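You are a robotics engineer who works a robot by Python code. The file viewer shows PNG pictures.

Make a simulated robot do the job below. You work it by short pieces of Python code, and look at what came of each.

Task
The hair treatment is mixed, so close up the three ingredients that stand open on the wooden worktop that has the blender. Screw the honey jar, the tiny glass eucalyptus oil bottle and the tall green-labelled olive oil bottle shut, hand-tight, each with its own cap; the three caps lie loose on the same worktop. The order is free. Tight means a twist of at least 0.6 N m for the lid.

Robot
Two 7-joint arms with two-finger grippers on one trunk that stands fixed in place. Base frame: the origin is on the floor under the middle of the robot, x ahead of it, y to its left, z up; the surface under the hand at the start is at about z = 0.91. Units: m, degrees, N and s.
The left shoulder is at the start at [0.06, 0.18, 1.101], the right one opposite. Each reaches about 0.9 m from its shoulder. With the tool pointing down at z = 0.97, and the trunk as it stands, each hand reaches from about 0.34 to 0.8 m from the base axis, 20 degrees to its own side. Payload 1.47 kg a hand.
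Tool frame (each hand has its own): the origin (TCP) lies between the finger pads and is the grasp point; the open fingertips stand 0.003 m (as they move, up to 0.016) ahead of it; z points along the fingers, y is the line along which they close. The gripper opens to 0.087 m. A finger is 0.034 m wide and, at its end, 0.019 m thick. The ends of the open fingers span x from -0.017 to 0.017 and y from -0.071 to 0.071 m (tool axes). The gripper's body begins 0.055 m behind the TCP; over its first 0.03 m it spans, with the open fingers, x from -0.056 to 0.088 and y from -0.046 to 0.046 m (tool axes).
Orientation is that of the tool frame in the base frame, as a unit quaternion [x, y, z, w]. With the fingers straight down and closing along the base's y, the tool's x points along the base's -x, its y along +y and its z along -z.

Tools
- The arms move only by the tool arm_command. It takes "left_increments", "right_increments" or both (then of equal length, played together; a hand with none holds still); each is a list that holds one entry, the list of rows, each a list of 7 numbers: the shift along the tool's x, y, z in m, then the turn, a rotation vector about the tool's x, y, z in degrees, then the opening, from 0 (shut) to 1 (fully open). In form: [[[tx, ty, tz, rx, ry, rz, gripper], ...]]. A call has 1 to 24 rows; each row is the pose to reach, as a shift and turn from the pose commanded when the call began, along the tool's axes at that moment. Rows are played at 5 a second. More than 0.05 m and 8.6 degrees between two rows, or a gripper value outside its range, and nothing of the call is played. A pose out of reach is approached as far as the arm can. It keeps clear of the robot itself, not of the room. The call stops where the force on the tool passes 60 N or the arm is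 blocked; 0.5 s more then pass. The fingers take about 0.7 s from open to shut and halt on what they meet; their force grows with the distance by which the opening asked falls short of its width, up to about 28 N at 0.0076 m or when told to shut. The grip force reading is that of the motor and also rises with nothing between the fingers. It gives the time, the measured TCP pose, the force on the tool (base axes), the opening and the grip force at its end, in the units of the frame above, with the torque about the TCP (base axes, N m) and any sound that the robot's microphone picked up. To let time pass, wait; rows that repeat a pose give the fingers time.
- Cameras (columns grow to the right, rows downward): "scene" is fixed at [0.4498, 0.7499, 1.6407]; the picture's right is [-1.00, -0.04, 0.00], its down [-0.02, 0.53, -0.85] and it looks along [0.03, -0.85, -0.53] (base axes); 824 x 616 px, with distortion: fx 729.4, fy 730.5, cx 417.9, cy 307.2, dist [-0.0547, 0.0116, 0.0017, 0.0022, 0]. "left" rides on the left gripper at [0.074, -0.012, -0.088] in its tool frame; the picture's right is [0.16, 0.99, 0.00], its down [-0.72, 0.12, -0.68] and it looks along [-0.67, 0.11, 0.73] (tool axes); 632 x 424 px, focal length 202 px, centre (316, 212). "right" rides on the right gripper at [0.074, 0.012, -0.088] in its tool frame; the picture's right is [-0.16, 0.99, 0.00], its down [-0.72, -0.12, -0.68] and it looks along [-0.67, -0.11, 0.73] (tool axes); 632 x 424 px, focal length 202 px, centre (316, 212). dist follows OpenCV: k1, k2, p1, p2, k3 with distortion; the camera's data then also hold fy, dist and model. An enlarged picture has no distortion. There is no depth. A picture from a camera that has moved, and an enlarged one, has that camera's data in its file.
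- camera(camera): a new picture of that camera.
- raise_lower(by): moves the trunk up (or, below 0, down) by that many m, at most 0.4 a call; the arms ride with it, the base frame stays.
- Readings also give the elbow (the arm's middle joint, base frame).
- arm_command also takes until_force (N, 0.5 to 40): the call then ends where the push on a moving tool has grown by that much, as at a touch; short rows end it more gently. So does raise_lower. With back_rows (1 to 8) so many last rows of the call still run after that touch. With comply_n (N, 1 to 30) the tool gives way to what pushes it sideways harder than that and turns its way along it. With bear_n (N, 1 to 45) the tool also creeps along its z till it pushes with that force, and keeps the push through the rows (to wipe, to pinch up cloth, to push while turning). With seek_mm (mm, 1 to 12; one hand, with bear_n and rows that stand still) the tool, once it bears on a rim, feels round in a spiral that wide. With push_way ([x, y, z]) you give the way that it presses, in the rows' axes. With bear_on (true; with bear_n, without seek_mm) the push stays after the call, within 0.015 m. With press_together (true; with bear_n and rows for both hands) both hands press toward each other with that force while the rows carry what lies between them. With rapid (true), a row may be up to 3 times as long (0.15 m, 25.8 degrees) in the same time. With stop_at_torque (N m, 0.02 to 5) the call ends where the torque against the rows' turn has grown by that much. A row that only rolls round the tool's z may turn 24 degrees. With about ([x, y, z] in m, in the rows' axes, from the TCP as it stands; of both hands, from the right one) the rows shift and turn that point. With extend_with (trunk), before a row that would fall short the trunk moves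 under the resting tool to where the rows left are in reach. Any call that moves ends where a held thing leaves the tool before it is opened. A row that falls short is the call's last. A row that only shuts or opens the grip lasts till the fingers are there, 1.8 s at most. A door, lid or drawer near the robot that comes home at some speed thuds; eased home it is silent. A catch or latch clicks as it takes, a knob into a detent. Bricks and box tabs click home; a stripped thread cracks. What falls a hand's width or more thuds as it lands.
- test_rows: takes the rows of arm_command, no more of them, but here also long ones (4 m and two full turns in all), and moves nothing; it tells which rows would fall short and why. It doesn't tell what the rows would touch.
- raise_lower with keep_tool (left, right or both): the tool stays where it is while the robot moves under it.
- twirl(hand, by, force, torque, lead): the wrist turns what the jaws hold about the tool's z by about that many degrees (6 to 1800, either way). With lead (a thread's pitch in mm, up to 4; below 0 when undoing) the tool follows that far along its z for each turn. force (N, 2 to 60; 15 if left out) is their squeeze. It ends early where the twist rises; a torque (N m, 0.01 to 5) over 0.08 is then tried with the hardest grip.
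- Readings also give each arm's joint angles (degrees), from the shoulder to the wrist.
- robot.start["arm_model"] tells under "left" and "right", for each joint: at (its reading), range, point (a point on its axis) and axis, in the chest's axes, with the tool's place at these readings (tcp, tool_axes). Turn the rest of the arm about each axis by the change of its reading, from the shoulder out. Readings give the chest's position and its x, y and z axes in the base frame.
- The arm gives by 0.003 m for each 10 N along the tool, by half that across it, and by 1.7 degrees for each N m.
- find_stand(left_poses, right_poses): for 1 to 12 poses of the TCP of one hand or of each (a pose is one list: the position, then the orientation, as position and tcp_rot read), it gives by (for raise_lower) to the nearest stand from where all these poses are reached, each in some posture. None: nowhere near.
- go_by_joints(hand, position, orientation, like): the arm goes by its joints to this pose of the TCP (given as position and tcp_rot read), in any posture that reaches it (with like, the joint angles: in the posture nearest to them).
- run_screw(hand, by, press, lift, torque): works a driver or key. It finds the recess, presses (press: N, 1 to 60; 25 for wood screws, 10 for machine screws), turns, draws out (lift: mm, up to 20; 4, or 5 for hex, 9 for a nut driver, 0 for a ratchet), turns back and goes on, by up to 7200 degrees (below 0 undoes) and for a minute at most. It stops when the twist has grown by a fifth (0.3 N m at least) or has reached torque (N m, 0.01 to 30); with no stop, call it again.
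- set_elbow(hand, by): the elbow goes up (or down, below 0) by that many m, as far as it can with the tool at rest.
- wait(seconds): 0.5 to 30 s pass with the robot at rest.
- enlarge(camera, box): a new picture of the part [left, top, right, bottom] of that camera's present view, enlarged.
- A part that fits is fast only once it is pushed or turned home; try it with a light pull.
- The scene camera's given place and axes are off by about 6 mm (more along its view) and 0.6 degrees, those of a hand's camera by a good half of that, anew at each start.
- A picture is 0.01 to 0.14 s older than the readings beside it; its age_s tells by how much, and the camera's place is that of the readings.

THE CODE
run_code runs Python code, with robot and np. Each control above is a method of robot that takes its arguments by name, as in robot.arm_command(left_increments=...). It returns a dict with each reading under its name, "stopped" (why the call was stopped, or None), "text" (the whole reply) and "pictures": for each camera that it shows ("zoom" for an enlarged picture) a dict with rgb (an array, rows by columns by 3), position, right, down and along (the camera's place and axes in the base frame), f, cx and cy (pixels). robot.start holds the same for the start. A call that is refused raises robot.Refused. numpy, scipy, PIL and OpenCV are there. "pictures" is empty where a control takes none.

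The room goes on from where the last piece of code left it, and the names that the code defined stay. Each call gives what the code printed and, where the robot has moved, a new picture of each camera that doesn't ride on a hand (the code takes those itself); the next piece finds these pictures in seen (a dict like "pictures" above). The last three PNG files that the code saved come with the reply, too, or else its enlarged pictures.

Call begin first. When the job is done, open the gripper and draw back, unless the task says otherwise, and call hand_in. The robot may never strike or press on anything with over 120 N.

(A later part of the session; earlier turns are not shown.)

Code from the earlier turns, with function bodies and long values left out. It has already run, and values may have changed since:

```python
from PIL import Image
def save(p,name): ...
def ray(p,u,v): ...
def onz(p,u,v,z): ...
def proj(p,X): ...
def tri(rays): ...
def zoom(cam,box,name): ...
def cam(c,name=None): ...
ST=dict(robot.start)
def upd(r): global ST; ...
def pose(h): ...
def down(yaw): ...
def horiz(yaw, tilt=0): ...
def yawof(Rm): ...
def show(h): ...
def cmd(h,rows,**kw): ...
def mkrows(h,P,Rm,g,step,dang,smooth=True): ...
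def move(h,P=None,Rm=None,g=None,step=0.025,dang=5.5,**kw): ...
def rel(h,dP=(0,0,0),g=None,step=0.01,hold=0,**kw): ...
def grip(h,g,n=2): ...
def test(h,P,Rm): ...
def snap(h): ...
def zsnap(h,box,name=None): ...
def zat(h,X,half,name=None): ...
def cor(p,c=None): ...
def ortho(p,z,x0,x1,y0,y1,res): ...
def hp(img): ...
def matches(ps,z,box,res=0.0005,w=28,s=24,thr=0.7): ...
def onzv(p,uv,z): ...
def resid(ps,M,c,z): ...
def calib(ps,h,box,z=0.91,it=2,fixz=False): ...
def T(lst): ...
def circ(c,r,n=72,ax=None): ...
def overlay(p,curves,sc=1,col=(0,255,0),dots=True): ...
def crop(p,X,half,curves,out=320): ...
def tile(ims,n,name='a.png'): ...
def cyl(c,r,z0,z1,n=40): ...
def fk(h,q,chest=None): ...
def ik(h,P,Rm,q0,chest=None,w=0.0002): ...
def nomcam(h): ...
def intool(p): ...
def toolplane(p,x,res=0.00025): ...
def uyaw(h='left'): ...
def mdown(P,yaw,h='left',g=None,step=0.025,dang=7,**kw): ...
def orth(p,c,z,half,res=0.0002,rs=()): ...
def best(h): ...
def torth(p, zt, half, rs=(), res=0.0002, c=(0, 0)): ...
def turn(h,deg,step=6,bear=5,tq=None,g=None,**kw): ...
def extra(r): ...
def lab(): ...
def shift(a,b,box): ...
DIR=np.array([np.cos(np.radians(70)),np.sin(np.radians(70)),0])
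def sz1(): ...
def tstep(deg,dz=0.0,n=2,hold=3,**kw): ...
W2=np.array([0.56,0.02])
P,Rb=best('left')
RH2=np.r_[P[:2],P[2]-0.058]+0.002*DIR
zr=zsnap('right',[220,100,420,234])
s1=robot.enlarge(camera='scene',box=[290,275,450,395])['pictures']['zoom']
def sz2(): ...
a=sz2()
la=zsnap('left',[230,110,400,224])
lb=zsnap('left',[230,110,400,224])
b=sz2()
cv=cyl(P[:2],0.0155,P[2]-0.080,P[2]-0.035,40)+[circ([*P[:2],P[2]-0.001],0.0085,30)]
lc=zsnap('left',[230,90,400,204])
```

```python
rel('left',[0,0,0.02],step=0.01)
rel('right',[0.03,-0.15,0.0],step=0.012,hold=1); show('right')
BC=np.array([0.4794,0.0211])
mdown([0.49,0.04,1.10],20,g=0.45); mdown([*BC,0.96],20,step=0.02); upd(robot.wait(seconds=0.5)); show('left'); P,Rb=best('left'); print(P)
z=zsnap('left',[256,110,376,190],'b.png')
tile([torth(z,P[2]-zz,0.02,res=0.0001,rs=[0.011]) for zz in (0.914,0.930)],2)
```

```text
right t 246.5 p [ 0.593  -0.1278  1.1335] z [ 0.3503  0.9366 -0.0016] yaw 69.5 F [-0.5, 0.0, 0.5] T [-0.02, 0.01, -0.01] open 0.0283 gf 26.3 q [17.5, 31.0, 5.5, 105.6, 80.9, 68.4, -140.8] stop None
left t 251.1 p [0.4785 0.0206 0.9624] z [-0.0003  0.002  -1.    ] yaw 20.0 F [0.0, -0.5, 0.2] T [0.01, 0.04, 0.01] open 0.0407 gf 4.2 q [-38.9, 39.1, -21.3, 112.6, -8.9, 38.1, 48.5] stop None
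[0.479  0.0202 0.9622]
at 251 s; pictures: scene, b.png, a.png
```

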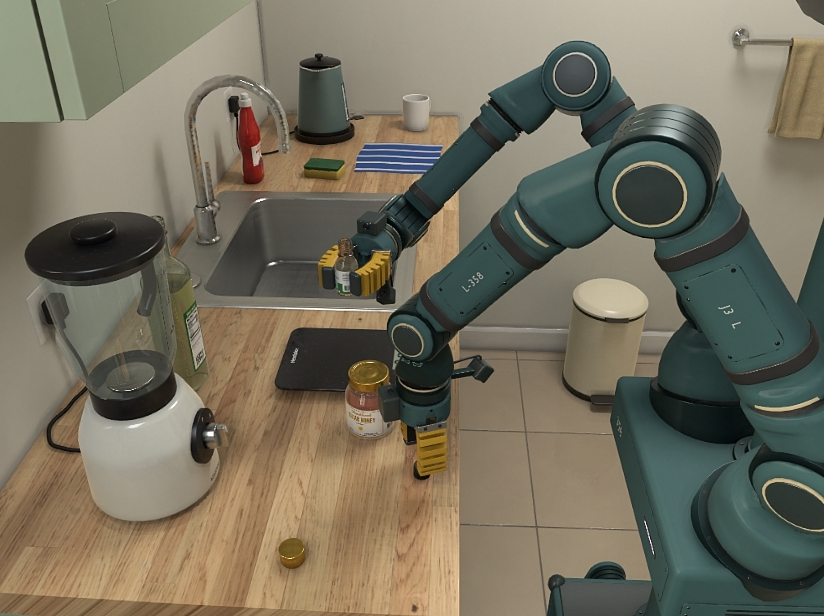

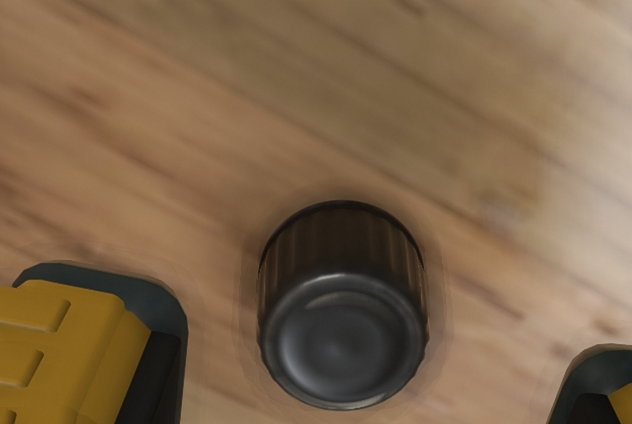

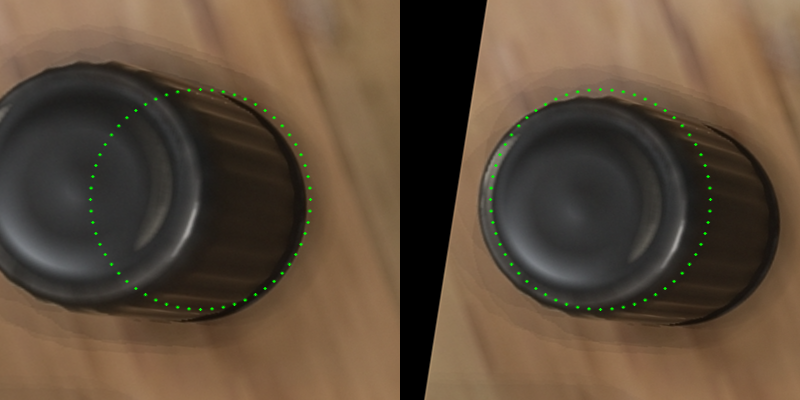

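```python
cmd('left',[[-0.001,-0.0007,a,0,0,0,0.38] for a in (0.005,0.012,0.02,0.026,0.026)]); show('left')
r=rel('left',[0,0,-0.016],step=0.0012,until_force=2.5); show('left')
rel('left',[0,0,0.0012],step=0.002,hold=1)
z0=zsnap('left',[256,150,376,230]); P,Rb=best('left'); print(P)
tile([torth(z0,P[2]-zz,0.02,res=0.0001,rs=[0.0113]) for zz in (0.914,0.930)],2); save(z0,'b.png')
```

```text
left t 252.2 p [0.4802 0.0201 0.9353] z [-0.0025 -0.0086 -1.    ] yaw 20.0 F [1.1, -0.8, 0.4] T [-0.02, -0.05, 0.01] open 0.0345 gf 4.0 q [-37.1, 42.0, -20.6, 112.9, -8.4, 34.4, 47.8] stop None
left t 254.6 p [0.4801 0.0205 0.9272] z [-0.0025 -0.0086 -1.    ] yaw 20.0 F [1.2, -0.4, 0.3] T [0.03, -0.01, -0.04] open 0.0345 gf 4.6 q [-36.7, 43.1, -20.5, 113.2, -8.3, 33.0, 47.8] stop stopped in row 10 (left hand): the force on the tool changed by as much as was asked; the commanded pose now lies on the row's line, as far along as the tool got
[0.4795 0.0208 0.9267]
at 255 s; pictures: scene, a.png, b.png
```

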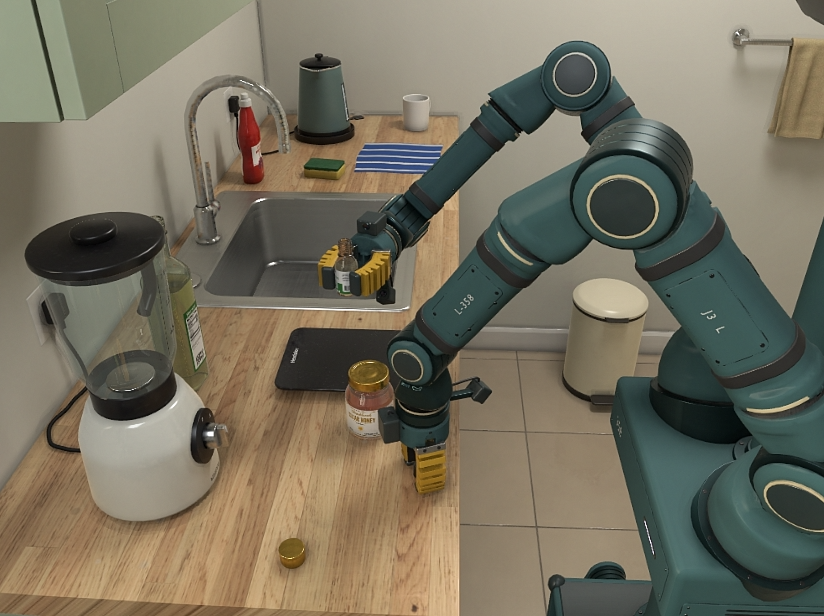

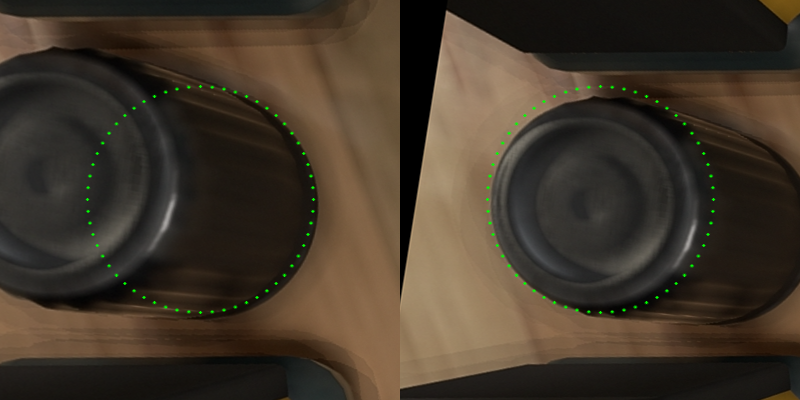

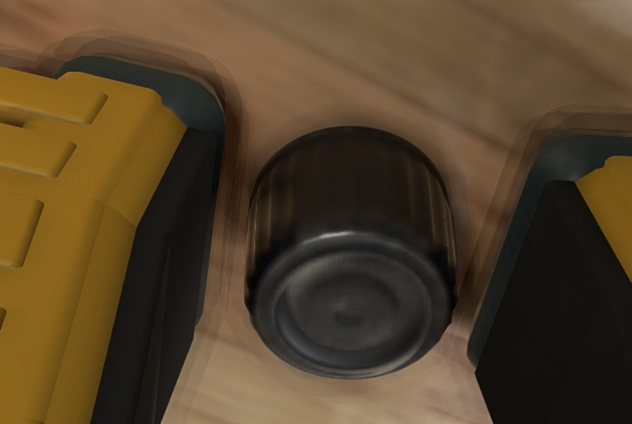

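```python
rel('left',[0,0,0.001],step=0.002,hold=1)
cmd('left',[[0,0,0,0,0,0,g] for g in (0.33,0.29,0.26,0.23,0.2,0.17,0.14,0.12,0.12,0.12)]); show('left')
z1=zsnap('left',[256,150,376,230])
rel('left',[0,0,0.012],step=0.003,hold=1); rel('left',[0,0,0.06],step=0.015,hold=1); show('left')
z2=zsnap('left',[256,150,376,230])
tile([z1['rgb'],z2['rgb']],2,'b.png')
tile([torth(z2,zz,0.02,res=0.0001,rs=[0.0113]) for zz in (0.014,-0.002)],2)
```

```text
left t 258.8 p [0.4788 0.021  0.9287] z [ 0.0011 -0.0059 -1.    ] yaw 20.5 F [0.6, -1.0, 2.7] T [0.01, -0.01, 0.01] open 0.0157 gf 17.4 q [-37.0, 42.7, -20.8, 113.2, -8.2, 33.2, 48.2] stop None
left t 261.1 p [0.4797 0.021  1.0011] z [-0.0005 -0.0082 -1.    ] yaw 20.5 F [-0.5, 0.5, 1.2] T [0.02, 0.01, 0.01] open 0.0152 gf 16.6 q [-40.5, 34.9, -21.7, 111.3, -8.8, 43.4, 48.9] stop None
at 261 s; pictures: scene, b.png, a.png
```

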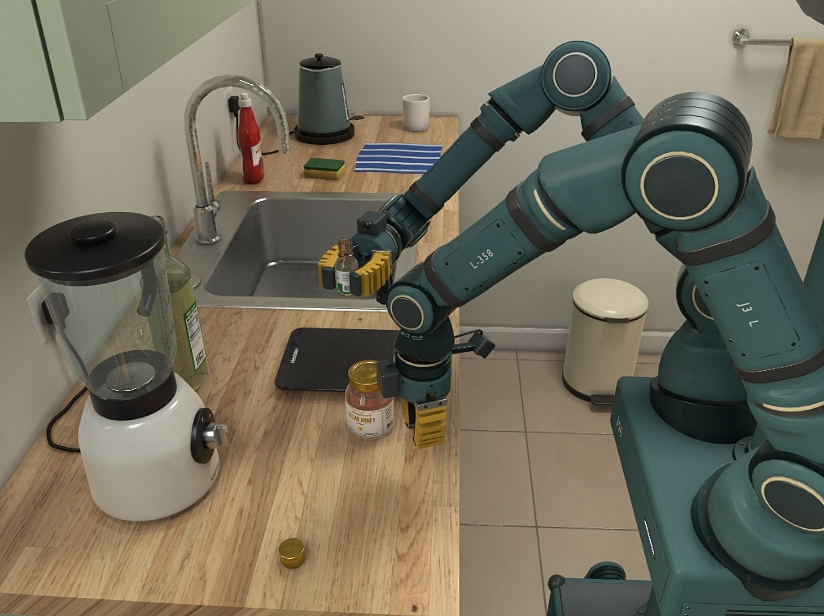

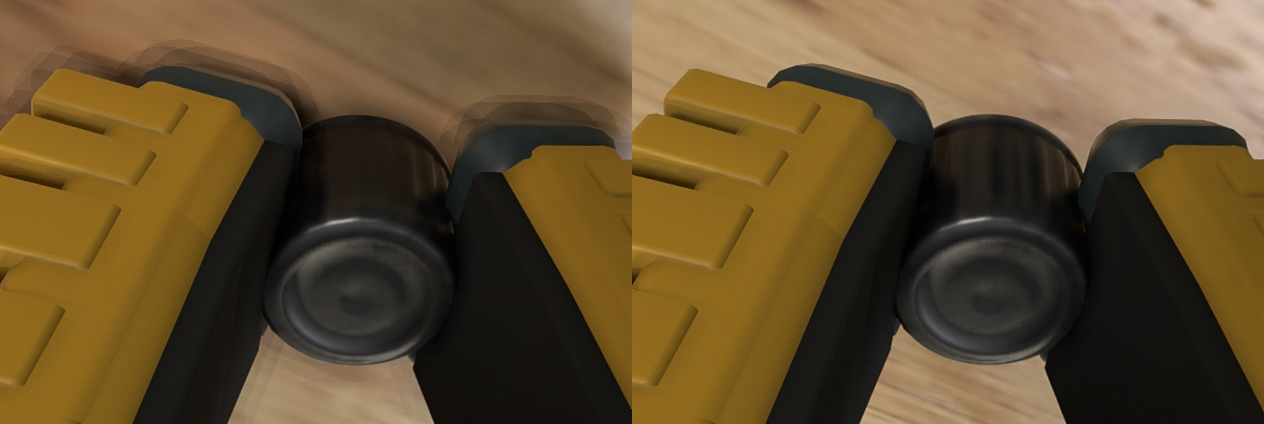

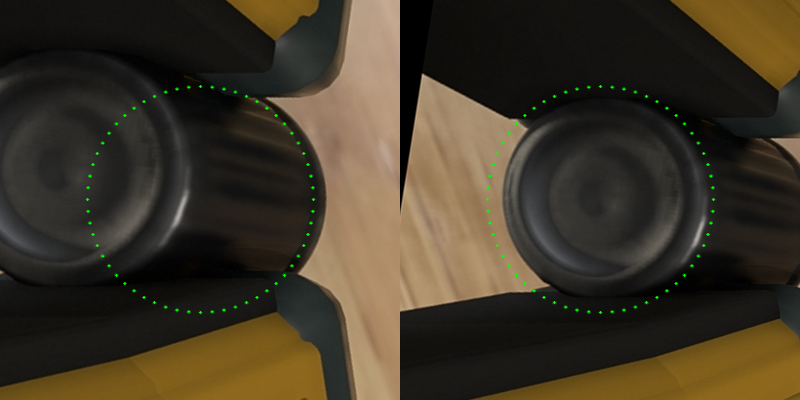

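```python
mdown([0.49,0.08,1.15],40); mdown([0.56,0.0205,1.25],130)
rel('right',[-0.03,0.15,0.0],step=0.012,hold=1); show('right')
mdown([0.5605,0.0205,1.222],130,step=0.01); upd(robot.wait(seconds=0.5)); show('left'); P,Rb=best('left'); print(P,Rb.apply([0,0,1]))
s1=robot.enlarge(camera='scene',box=[287,240,424,343])['pictures']['zoom']; save(s1,'b.png')
z=zsnap('left',[256,130,376,210],'c.png')
tile([torth(z,P[2]-1.1915,0.02,res=0.0001,rs=[0.0085]),orth(s1,P[:2],1.1915,0.02,res=0.0001,rs=[0.0085]),orth(s1,P[:2],P[2]-0.0147,0.02,res=0.0001,rs=[0.0113])],3)
```

```text
right t 268.9 p [0.5623 0.0234 1.1324] z [ 0.3466  0.938  -0.0016] yaw 69.7 F [1.0, 0.7, -0.8] T [0.01, -0.02, 0.02] open 0.0277 gf 27.5 q [6.6, 32.9, 13.5, 115.7, 99.2, 54.2, -155.4] stop None
left t 270.5 p [0.5605 0.0208 1.2223] z [ 0.  0. -1.] yaw 130.0 F [0.3, -0.3, -0.8] T [-0.05, 0.02, 0.0] open 0.0152 gf 16.5 q [-52.2, 38.6, -43.8, 71.4, 6.3, 84.0, 143.4] stop None
[0.5601 0.0208 1.2224] [-0.0005 -0.0001 -1.    ]
at 270 s; pictures: scene, b.png, c.png, a.png
```

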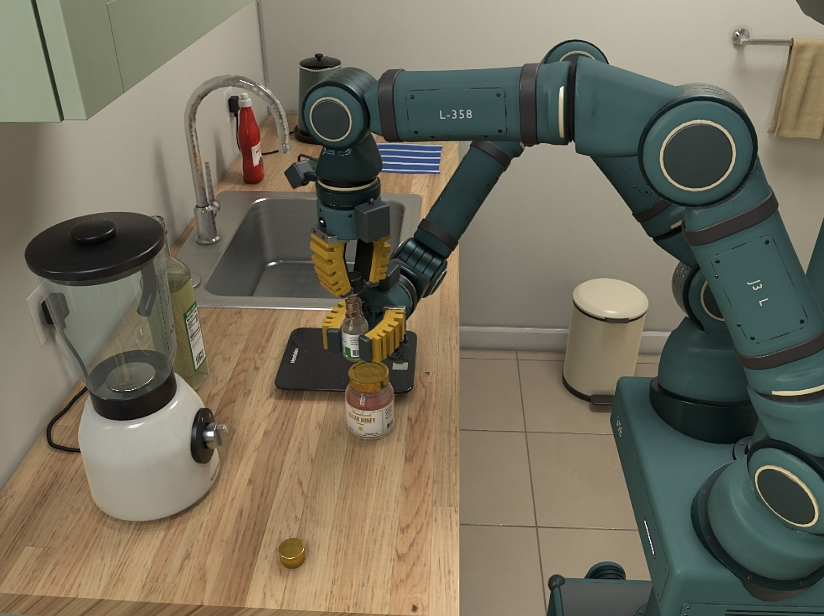

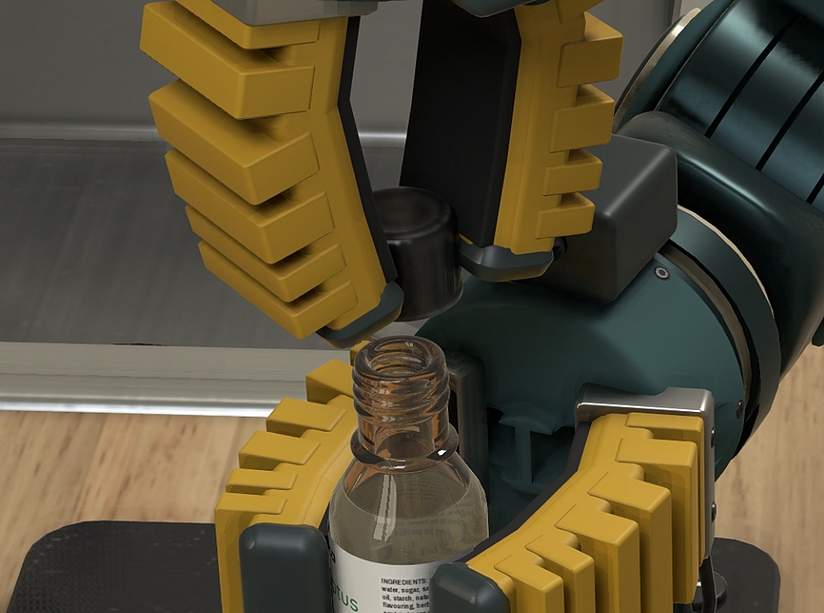

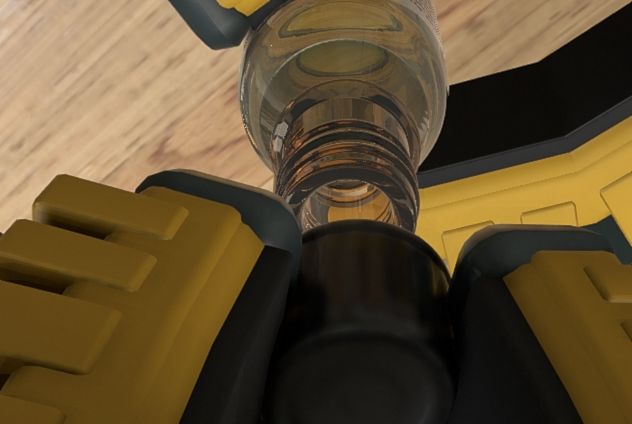

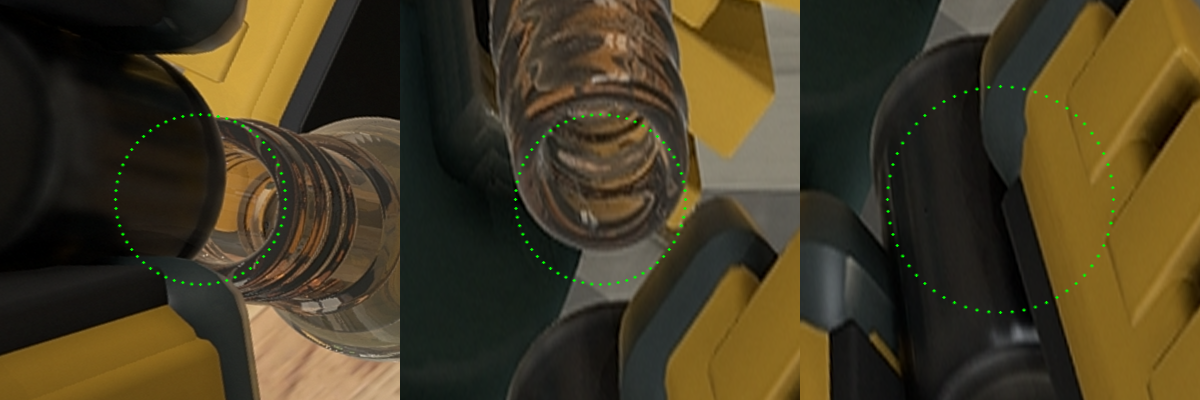

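```python
rel('left',[0.0014,-0.0004,-0.012],step=0.003,hold=1); show('left')
def sz3(): return robot.enlarge(camera='scene',box=[287,255,424,358])['pictures']['zoom']
a=sz3(); za=zsnap('left',[256,130,376,210])
r=rel('left',[0,0,-0.018],step=0.001,until_force=2.5); show('left'); show('right'); print(best('left')[0])
b=sz3(); zb=zsnap('left',[256,130,376,210])
tile([a['rgb'],b['rgb']],2); tile([za['rgb'],zb['rgb']],2,'b.png')
```

```text
left t 271.8 p [0.5612 0.0188 1.2106] z [ 0.  0. -1.] yaw 130.0 F [0.4, 0.9, 0.1] T [-0.01, -0.02, 0.03] open 0.0152 gf 17.3 q [-52.1, 39.0, -43.6, 72.8, 6.4, 82.2, 143.3] stop None
left t 276.0 p [0.5614 0.0199 1.1944] z [ 0.  0. -1.] yaw 130.0 F [0.1, -0.1, 1.0] T [-0.03, -0.01, 0.0] open 0.0157 gf 17.1 q [-52.1, 39.1, -43.5, 75.4, 6.5, 79.6, 143.1] stop stopped in row 18 (left hand): the force on the tool changed by as much as was asked; the commanded pose now lies on the row's line, as far along as the tool got
right t 276.0 p [0.5631 0.0231 1.1321] z [0.3492 0.937  0.0008] yaw 69.6 F [-0.3, 0.2, -0.8] T [0.0, 0.04, 0.03] open 0.0277 gf 27.2 q [6.7, 33.0, 13.4, 115.6, 99.1, 54.3, -155.4] stop stopped in row 18 (left hand): the force on the tool changed by as much as was asked; the commanded pose now lies on the row's line, as far along as the tool got
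[0.5617 0.0197 1.1943]
at 276 s; pictures: scene, a.png, b.png
```

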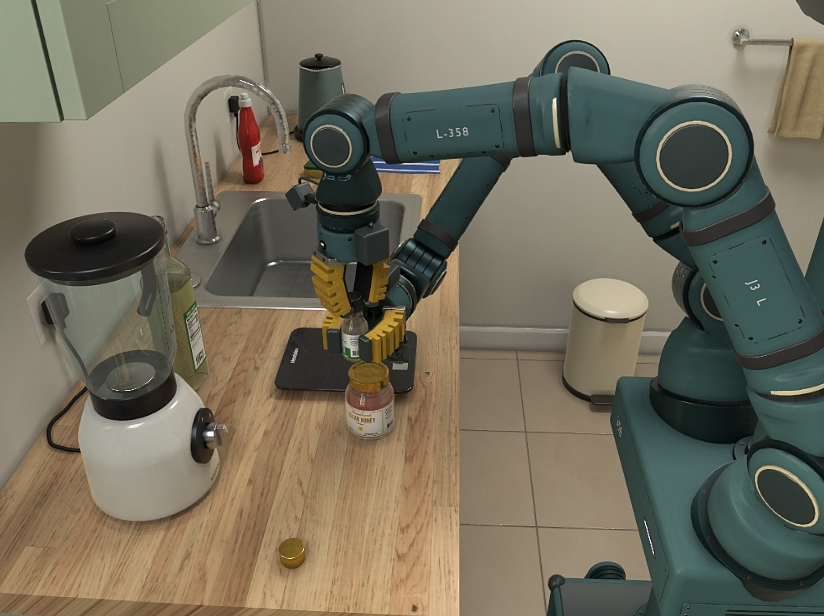

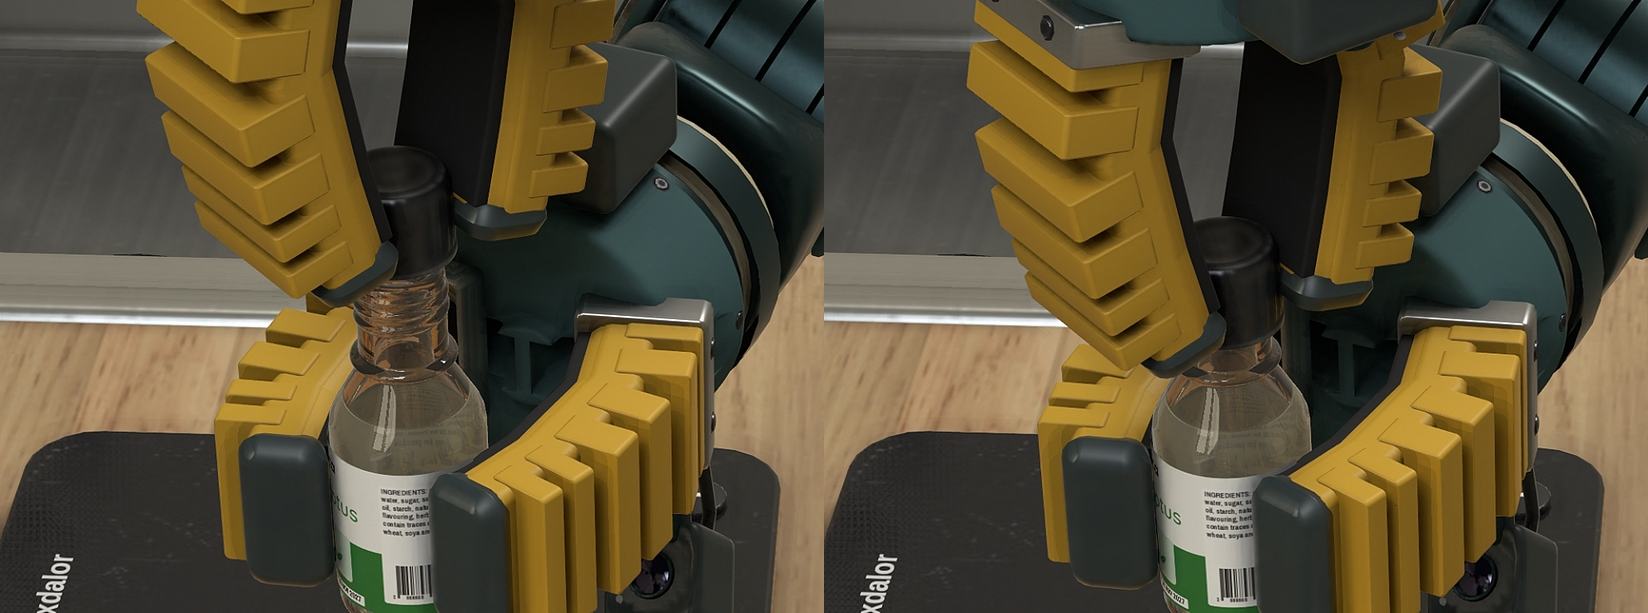

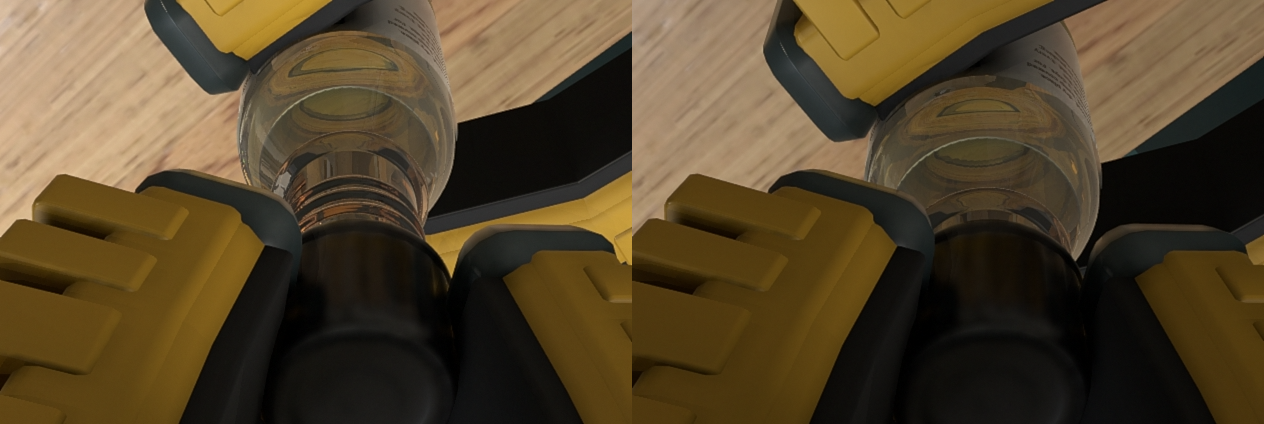

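```python
def line(r=None):
    print('yaw %.1f'%uyaw(),'p',ST['left_position'],'LF',ST['left_wrist_force'],'LT',ST['left_torque'],'RF',ST['right_wrist_force'],'RT',ST['right_torque'],'op',ST['left_opening'],ST['right_opening'],'rz',ST['right_position'][2],'ry %.1f'%yawof(pose('right')[1]),ST['stopped'],extra(r) if r else '')
ims=[]
for i in range(6):
    r=turn('left',35,step=5,bear=3,tq=0.13); line(r)
    if r['stopped'] or ST['left_torque'][2]>0.12: break
b2=sz3(); zb2=zsnap('left',[256,130,376,210]); tile([b['rgb'],b2['rgb']],2); save(zb2,'b.png')
```

```text
yaw 95.3 p [0.562, 0.0201, 1.1936] LF [-0.9, -0.6, 3.4] LT [0.0, 0.03, -0.01] RF [1.0, 0.2, -0.6] RT [0.05, 0.0, -0.02] op 0.0157 0.0277 rz 1.1316 ry 69.5 None []
yaw 60.3 p [0.562, 0.0201, 1.1931] LF [-1.1, -0.1, 2.8] LT [-0.01, 0.06, 0.08] RF [0.5, -0.7, 0.4] RT [0.08, 0.04, 0.0] op 0.0157 0.0277 rz 1.1316 ry 69.4 None []
yaw 25.2 p [0.5623, 0.0195, 1.1928] LF [0.0, 0.6, 4.1] LT [-0.02, 0.0, -0.03] RF [0.5, -0.4, -0.3] RT [0.07, 0.03, -0.02] op 0.0161 0.0277 rz 1.1316 ry 69.5 None []
yaw -10.1 p [0.5627, 0.0198, 1.1925] LF [-1.5, -0.2, 2.3] LT [0.0, 0.06, 0.03] RF [1.8, -0.4, -0.1] RT [0.0, 0.09, -0.04] op 0.0157 0.0277 rz 1.1316 ry 69.4 None []
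yaw -44.8 p [0.562, 0.0191, 1.1916] LF [-0.6, 0.1, 2.1] LT [0.0, 0.03, 0.0] RF [0.9, 0.7, 1.0] RT [0.02, 0.0, 0.0] op 0.0157 0.0277 rz 1.1316 ry 69.7 None []
yaw -79.8 p [0.5619, 0.0193, 1.1913] LF [-1.3, -0.2, 2.3] LT [0.01, 0.04, 0.05] RF [1.1, -0.5, 0.8] RT [0.06, 0.01, -0.04] op 0.0157 0.0277 rz 1.1317 ry 69.6 None []
at 287 s; pictures: scene, a.png, b.png
```

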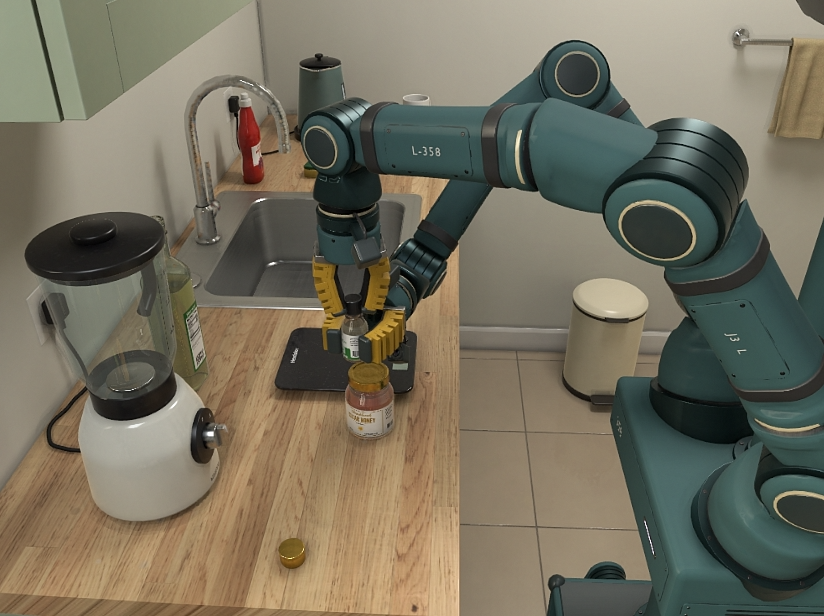

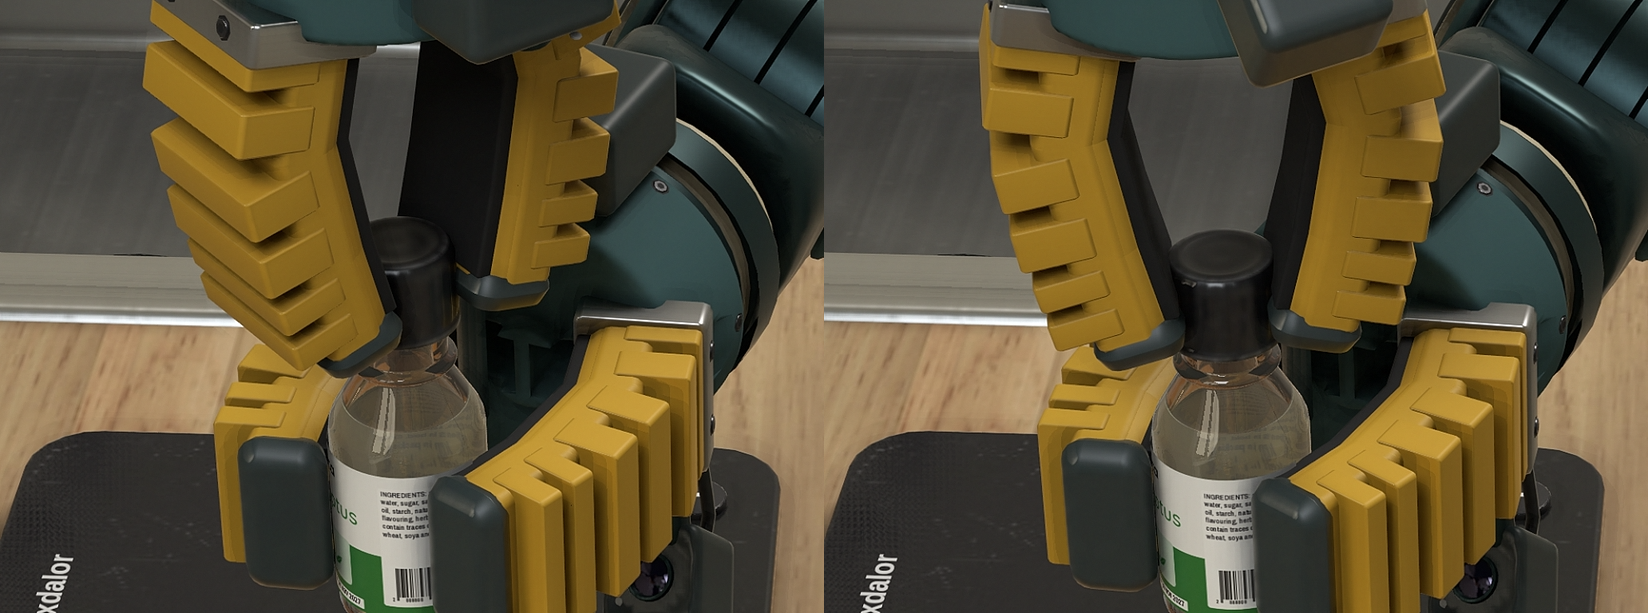

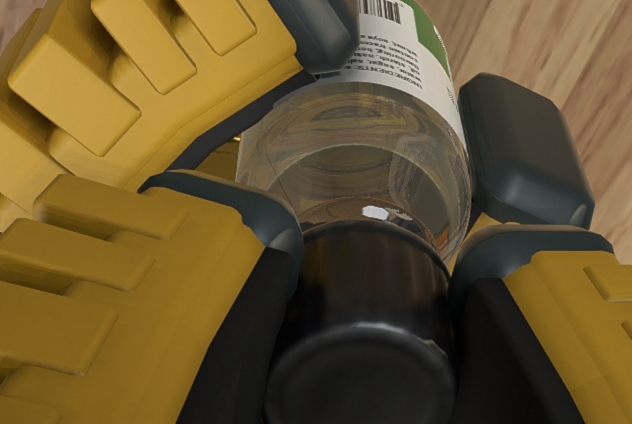

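```python
for i in range(8):
    r=tstep(10,dz=0.0001,n=2,hold=3)
    if (ST['left_torque'][2]-ST['right_torque'][2])/2>0.09 or r['stopped']: break
b3=sz3(); zb3=zsnap('left',[256,130,376,210]); tile([b2['rgb'],b3['rgb']],2); tile([zb2['rgb'],zb3['rgb']],2,'b.png'); show('left')
```

```text
yaw -89.8 z 1.1909 LF [-1.0, 0.8, 2.3] LT [0.03, 0.04, 0.0] RF [1.2, -0.4, 0.4] RT [0.04, 0.05, 0.0] op 0.0157 0.0277 ry 69.4 None []
yaw -100.1 z 1.1908 LF [-2.0, 0.2, 3.2] LT [-0.05, 0.02, 0.0] RF [1.1, -0.5, -0.3] RT [0.05, 0.02, -0.03] op 0.0159 0.0277 ry 69.3 None []
yaw -110.0 z 1.1907 LF [-2.6, 0.4, 2.2] LT [-0.02, 0.02, 0.02] RF [1.4, -0.2, 0.6] RT [-0.01, 0.06, -0.01] op 0.0159 0.0277 ry 69.4 None []
yaw -120.0 z 1.1906 LF [-1.6, 0.1, 2.5] LT [-0.04, 0.04, 0.11] RF [1.0, 0.0, 0.3] RT [0.05, 0.0, -0.09] op 0.0159 0.0277 ry 69.3 None []
left t 291.2 p [0.5622 0.0199 1.1906] z [-0.0045 -0.0003 -1.    ] yaw -120.0 F [-1.6, 0.1, 2.5] T [-0.04, 0.04, 0.11] open 0.0159 gf 17.9 q [-19.2, 33.5, 11.2, 75.7, -23.7, 82.5, -85.4] stop None
at 291 s; pictures: scene, a.png, b.png
```

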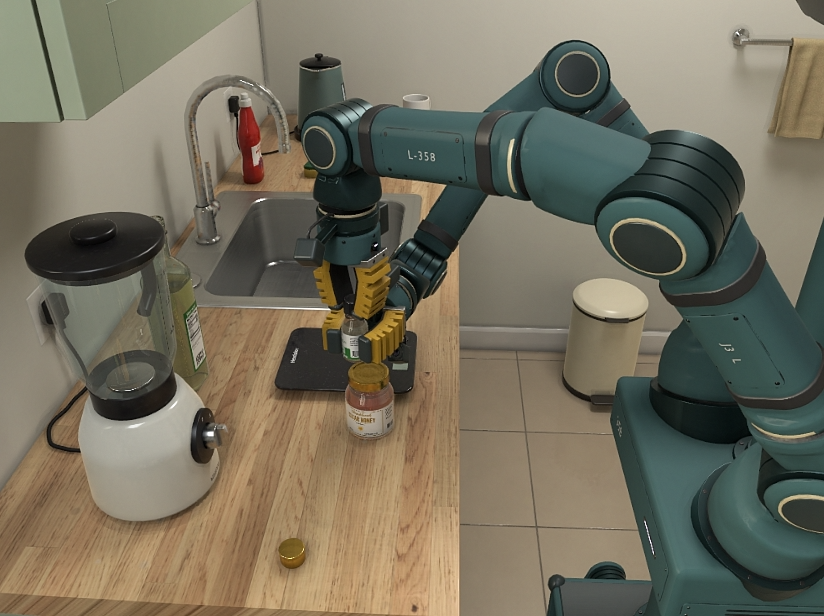

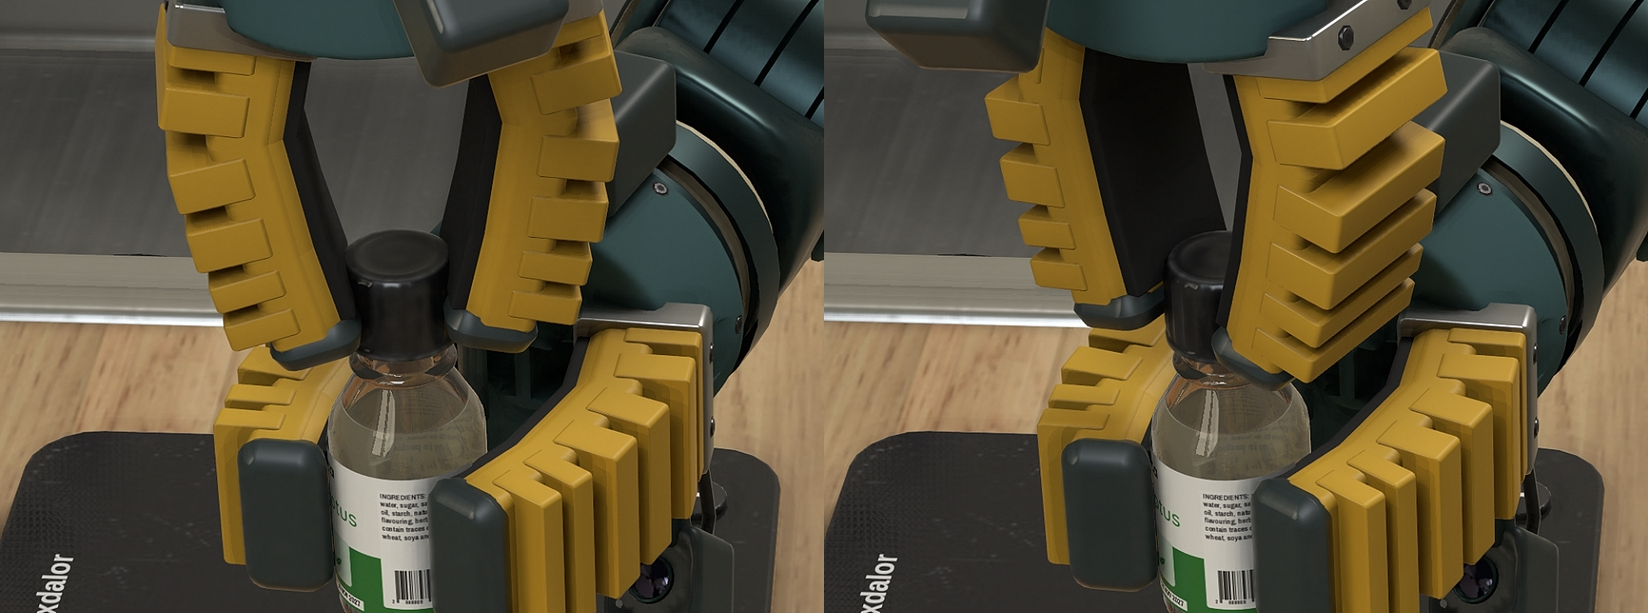

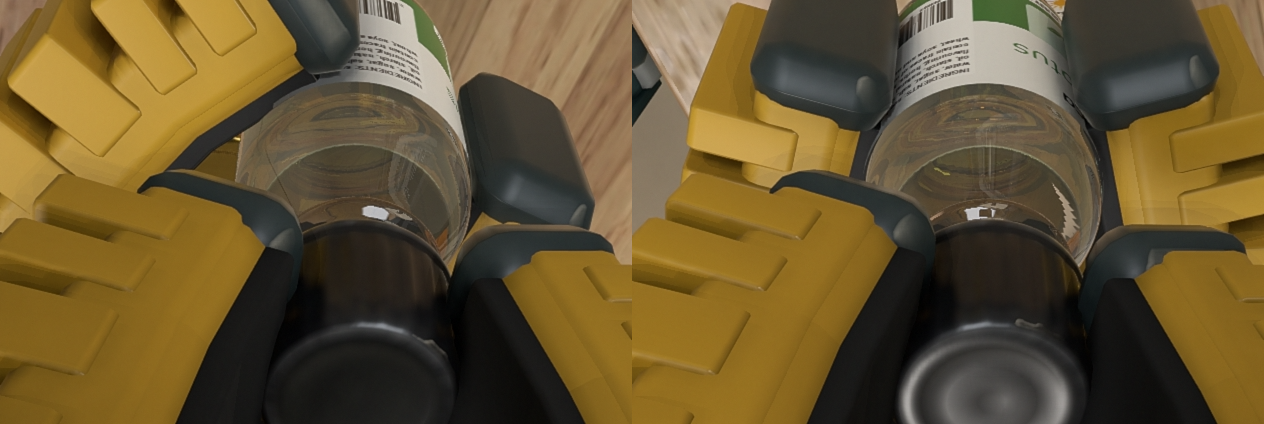

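```python
cmd('left',[[0,0,0,0,0,0,g] for g in (0.06,0,0,0)]); line()
def tq(): return (ST['left_torque'][2]-ST['right_torque'][2])/2
for i in range(6):
    r=tstep(4,n=2,hold=5)
    if tq()>0.3 or r['stopped']: break
b4=sz3(); zb4=zsnap('left',[256,130,376,210]); tile([b3['rgb'],b4['rgb']],2); tile([zb3['rgb'],zb4['rgb']],2,'b.png'); show('left')
```

```text
yaw -120.1 p [0.5623, 0.0199, 1.1912] LF [-0.2, 0.0, 2.7] LT [0.01, -0.03, 0.06] RF [0.6, 0.4, -0.7] RT [0.02, 0.07, -0.06] op 0.0131 0.0277 rz 1.1315 ry 69.5 None 
yaw -123.8 z 1.1913 LF [-0.4, 0.5, 3.8] LT [0.03, 0.01, 0.14] RF [0.4, -0.3, -0.4] RT [0.01, 0.03, -0.17] op 0.0127 0.0286 ry 69.3 None []
yaw -127.6 z 1.1912 LF [-1.4, 0.5, 3.0] LT [0.02, 0.04, 0.14] RF [1.0, -0.4, -0.9] RT [-0.01, 0.05, -0.16] op 0.0127 0.0286 ry 69.1 None []
yaw -131.8 z 1.1912 LF [-1.9, -0.5, 3.5] LT [-0.03, 0.03, 0.22] RF [2.6, 0.8, -0.1] RT [-0.02, 0.05, -0.18] op 0.0124 0.0286 ry 69.3 None []
yaw -135.6 z 1.1912 LF [-2.5, -0.1, 3.2] LT [-0.01, 0.06, 0.24] RF [2.4, 0.5, -0.5] RT [0.03, 0.05, -0.19] op 0.0124 0.0286 ry 69.2 None []
yaw -139.7 z 1.1911 LF [-2.3, 0.8, 3.4] LT [0.02, 0.03, 0.26] RF [2.7, 0.3, 0.5] RT [0.03, 0.09, -0.23] op 0.0124 0.0286 ry 69.1 None []
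yaw -143.4 z 1.1911 LF [0.3, 0.8, 2.9] LT [-0.02, 0.04, 0.22] RF [2.1, 0.0, -0.2] RT [0.01, 0.02, -0.19] op 0.0124 0.0286 ry 69.1 None []
left t 301.6 p [0.5622 0.0198 1.1911] z [-0.0063  0.     -1.    ] yaw -143.4 F [0.3, 0.8, 2.9] T [-0.02, 0.04, 0.22] open 0.0124 gf 27.9 q [-16.3, 33.9, 15.9, 75.6, -26.0, 83.4, -107.3] stop None
at 302 s; pictures: scene, a.png, b.png
```

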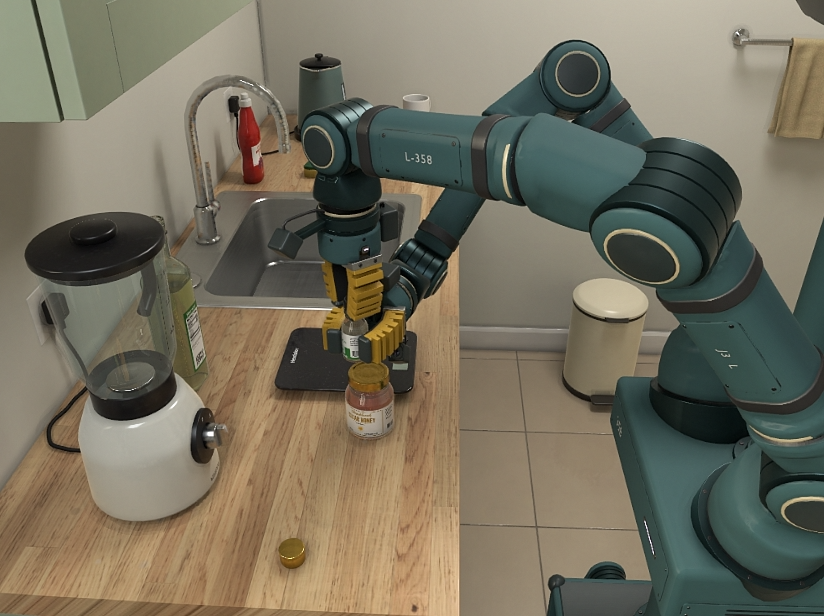

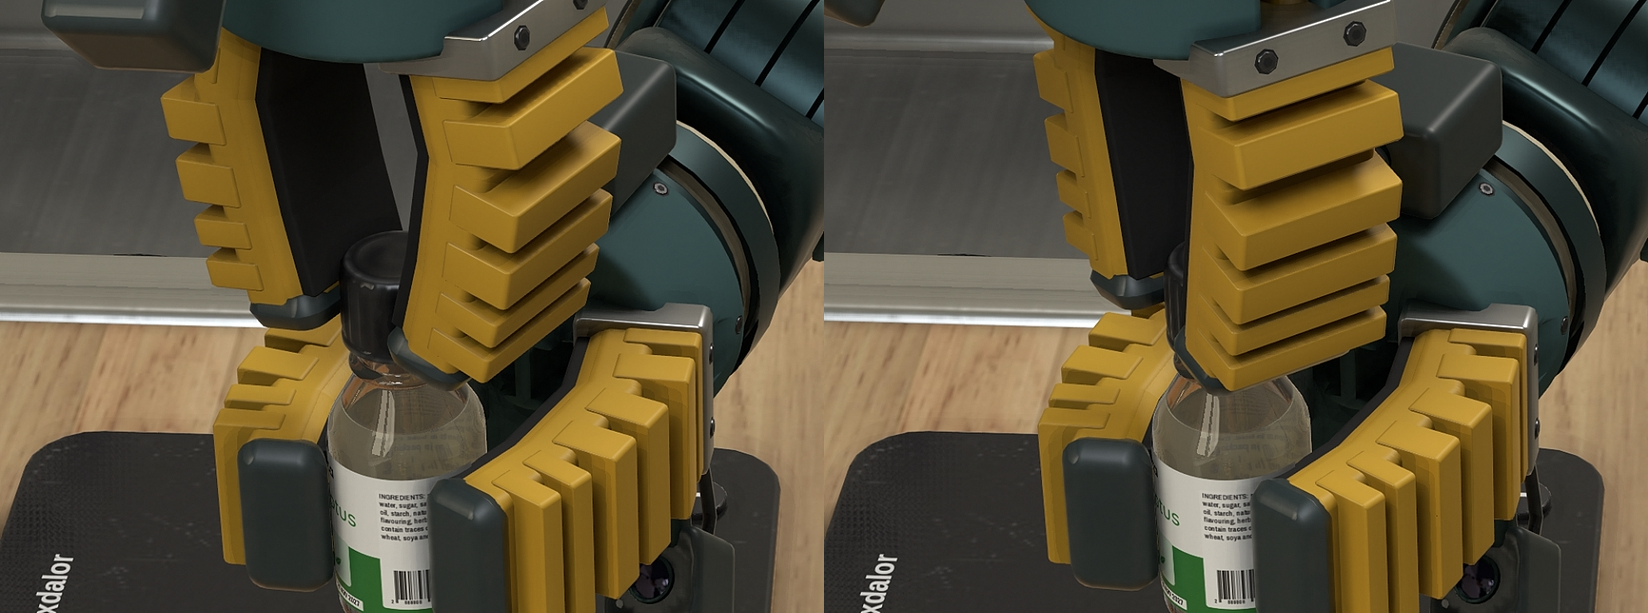

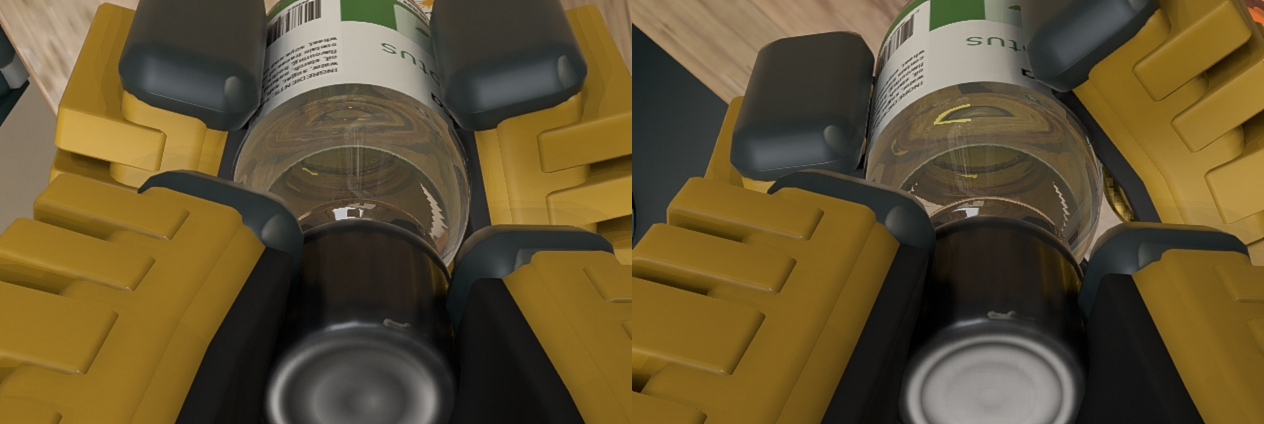

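```python
def capimg():
    z=zsnap('left',[290,165,362,213]); im=z['rgb'].astype(np.float32)
    return np.clip((im/70.)**0.8*255,0,255).astype(np.uint8)
cs=[capimg()]
for i in range(3):
    r=tstep(4,n=2,hold=7); cs.append(capimg())
    if tq()>0.33 or r['stopped']: break
tile(cs,2)
```

```text
yaw -147.6 z 1.1908 LF [-3.5, -1.8, 3.8] LT [-0.04, 0.12, 0.23] RF [3.5, 1.4, -0.8] RT [-0.05, 0.1, -0.17] op 0.0124 0.0295 ry 69.2 None []
yaw -152.0 z 1.1908 LF [-4.4, -2.8, 4.0] LT [-0.16, 0.15, 0.08] RF [3.9, 3.7, 1.3] RT [-0.07, 0.08, -0.08] op 0.0124 0.0307 ry 69.5 None []
yaw -155.9 z 1.191 LF [-3.4, -4.7, 2.6] LT [-0.19, 0.16, 0.16] RF [4.9, 3.6, -0.4] RT [-0.06, 0.08, -0.11] op 0.0117 0.0295 ry 69.3 None []
at 307 s; pictures: scene, a.png
```

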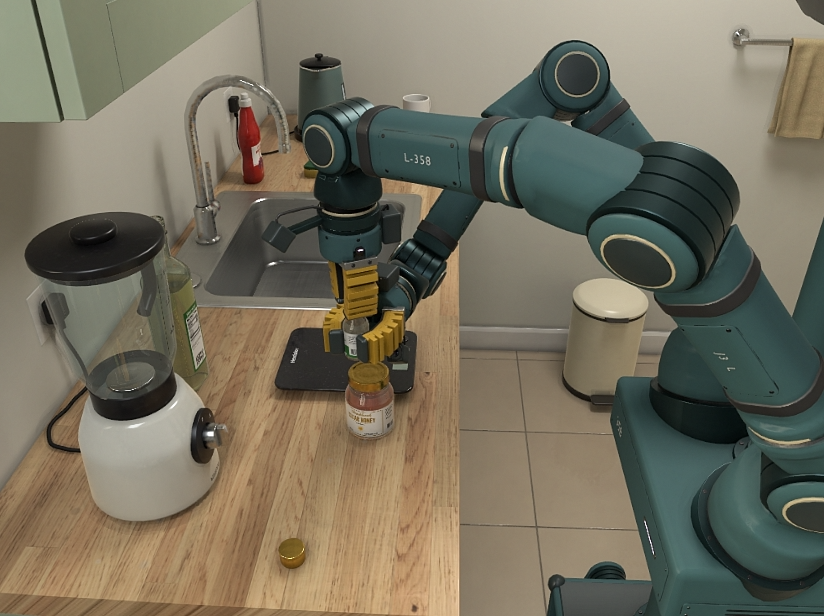

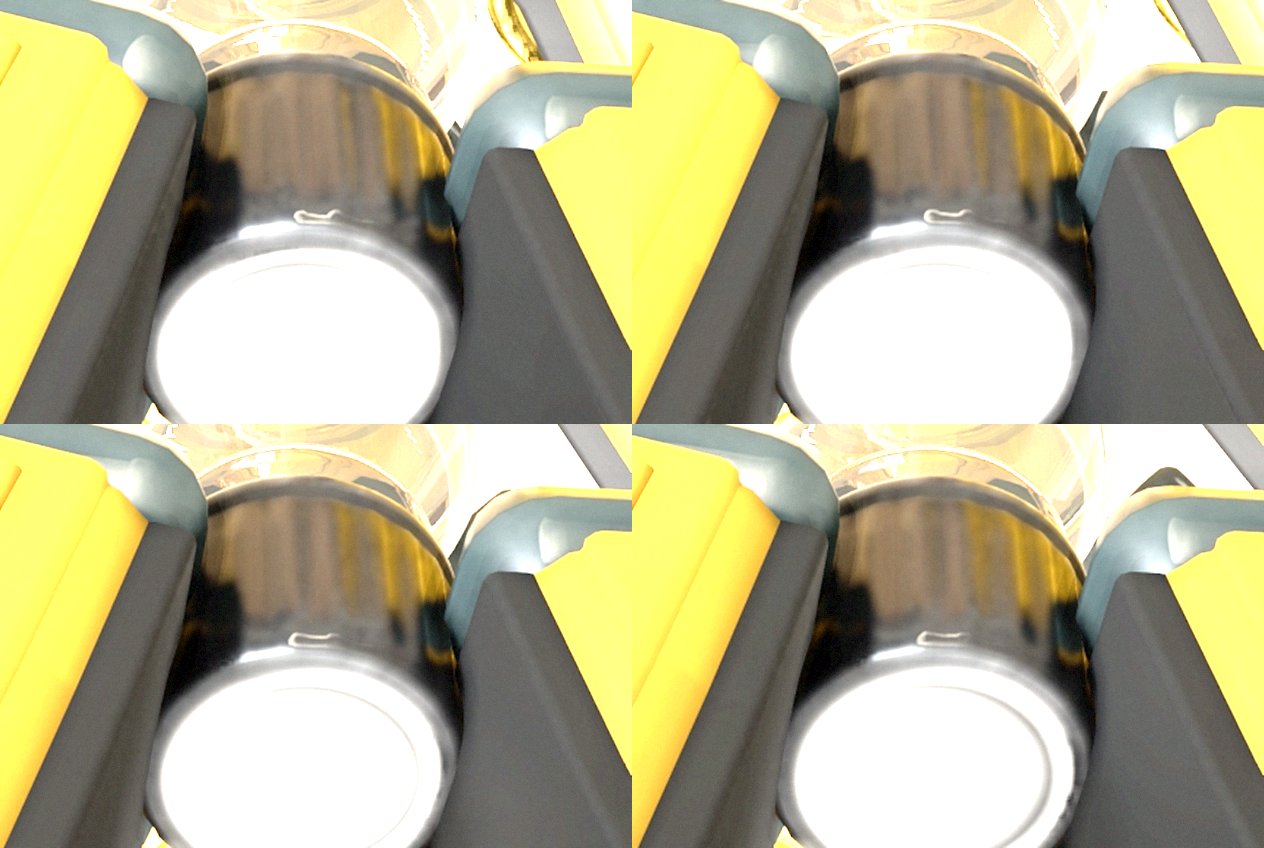

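```python
b5=sz3(); zb5=zsnap('left',[236,110,396,217]); tile([b4['rgb'],b5['rgb']],2); save(zb5,'b.png'); zsnap('right',[220,120,420,254],'c.png');
```

```text
at 307 s; pictures: a.png, b.png, c.png
```

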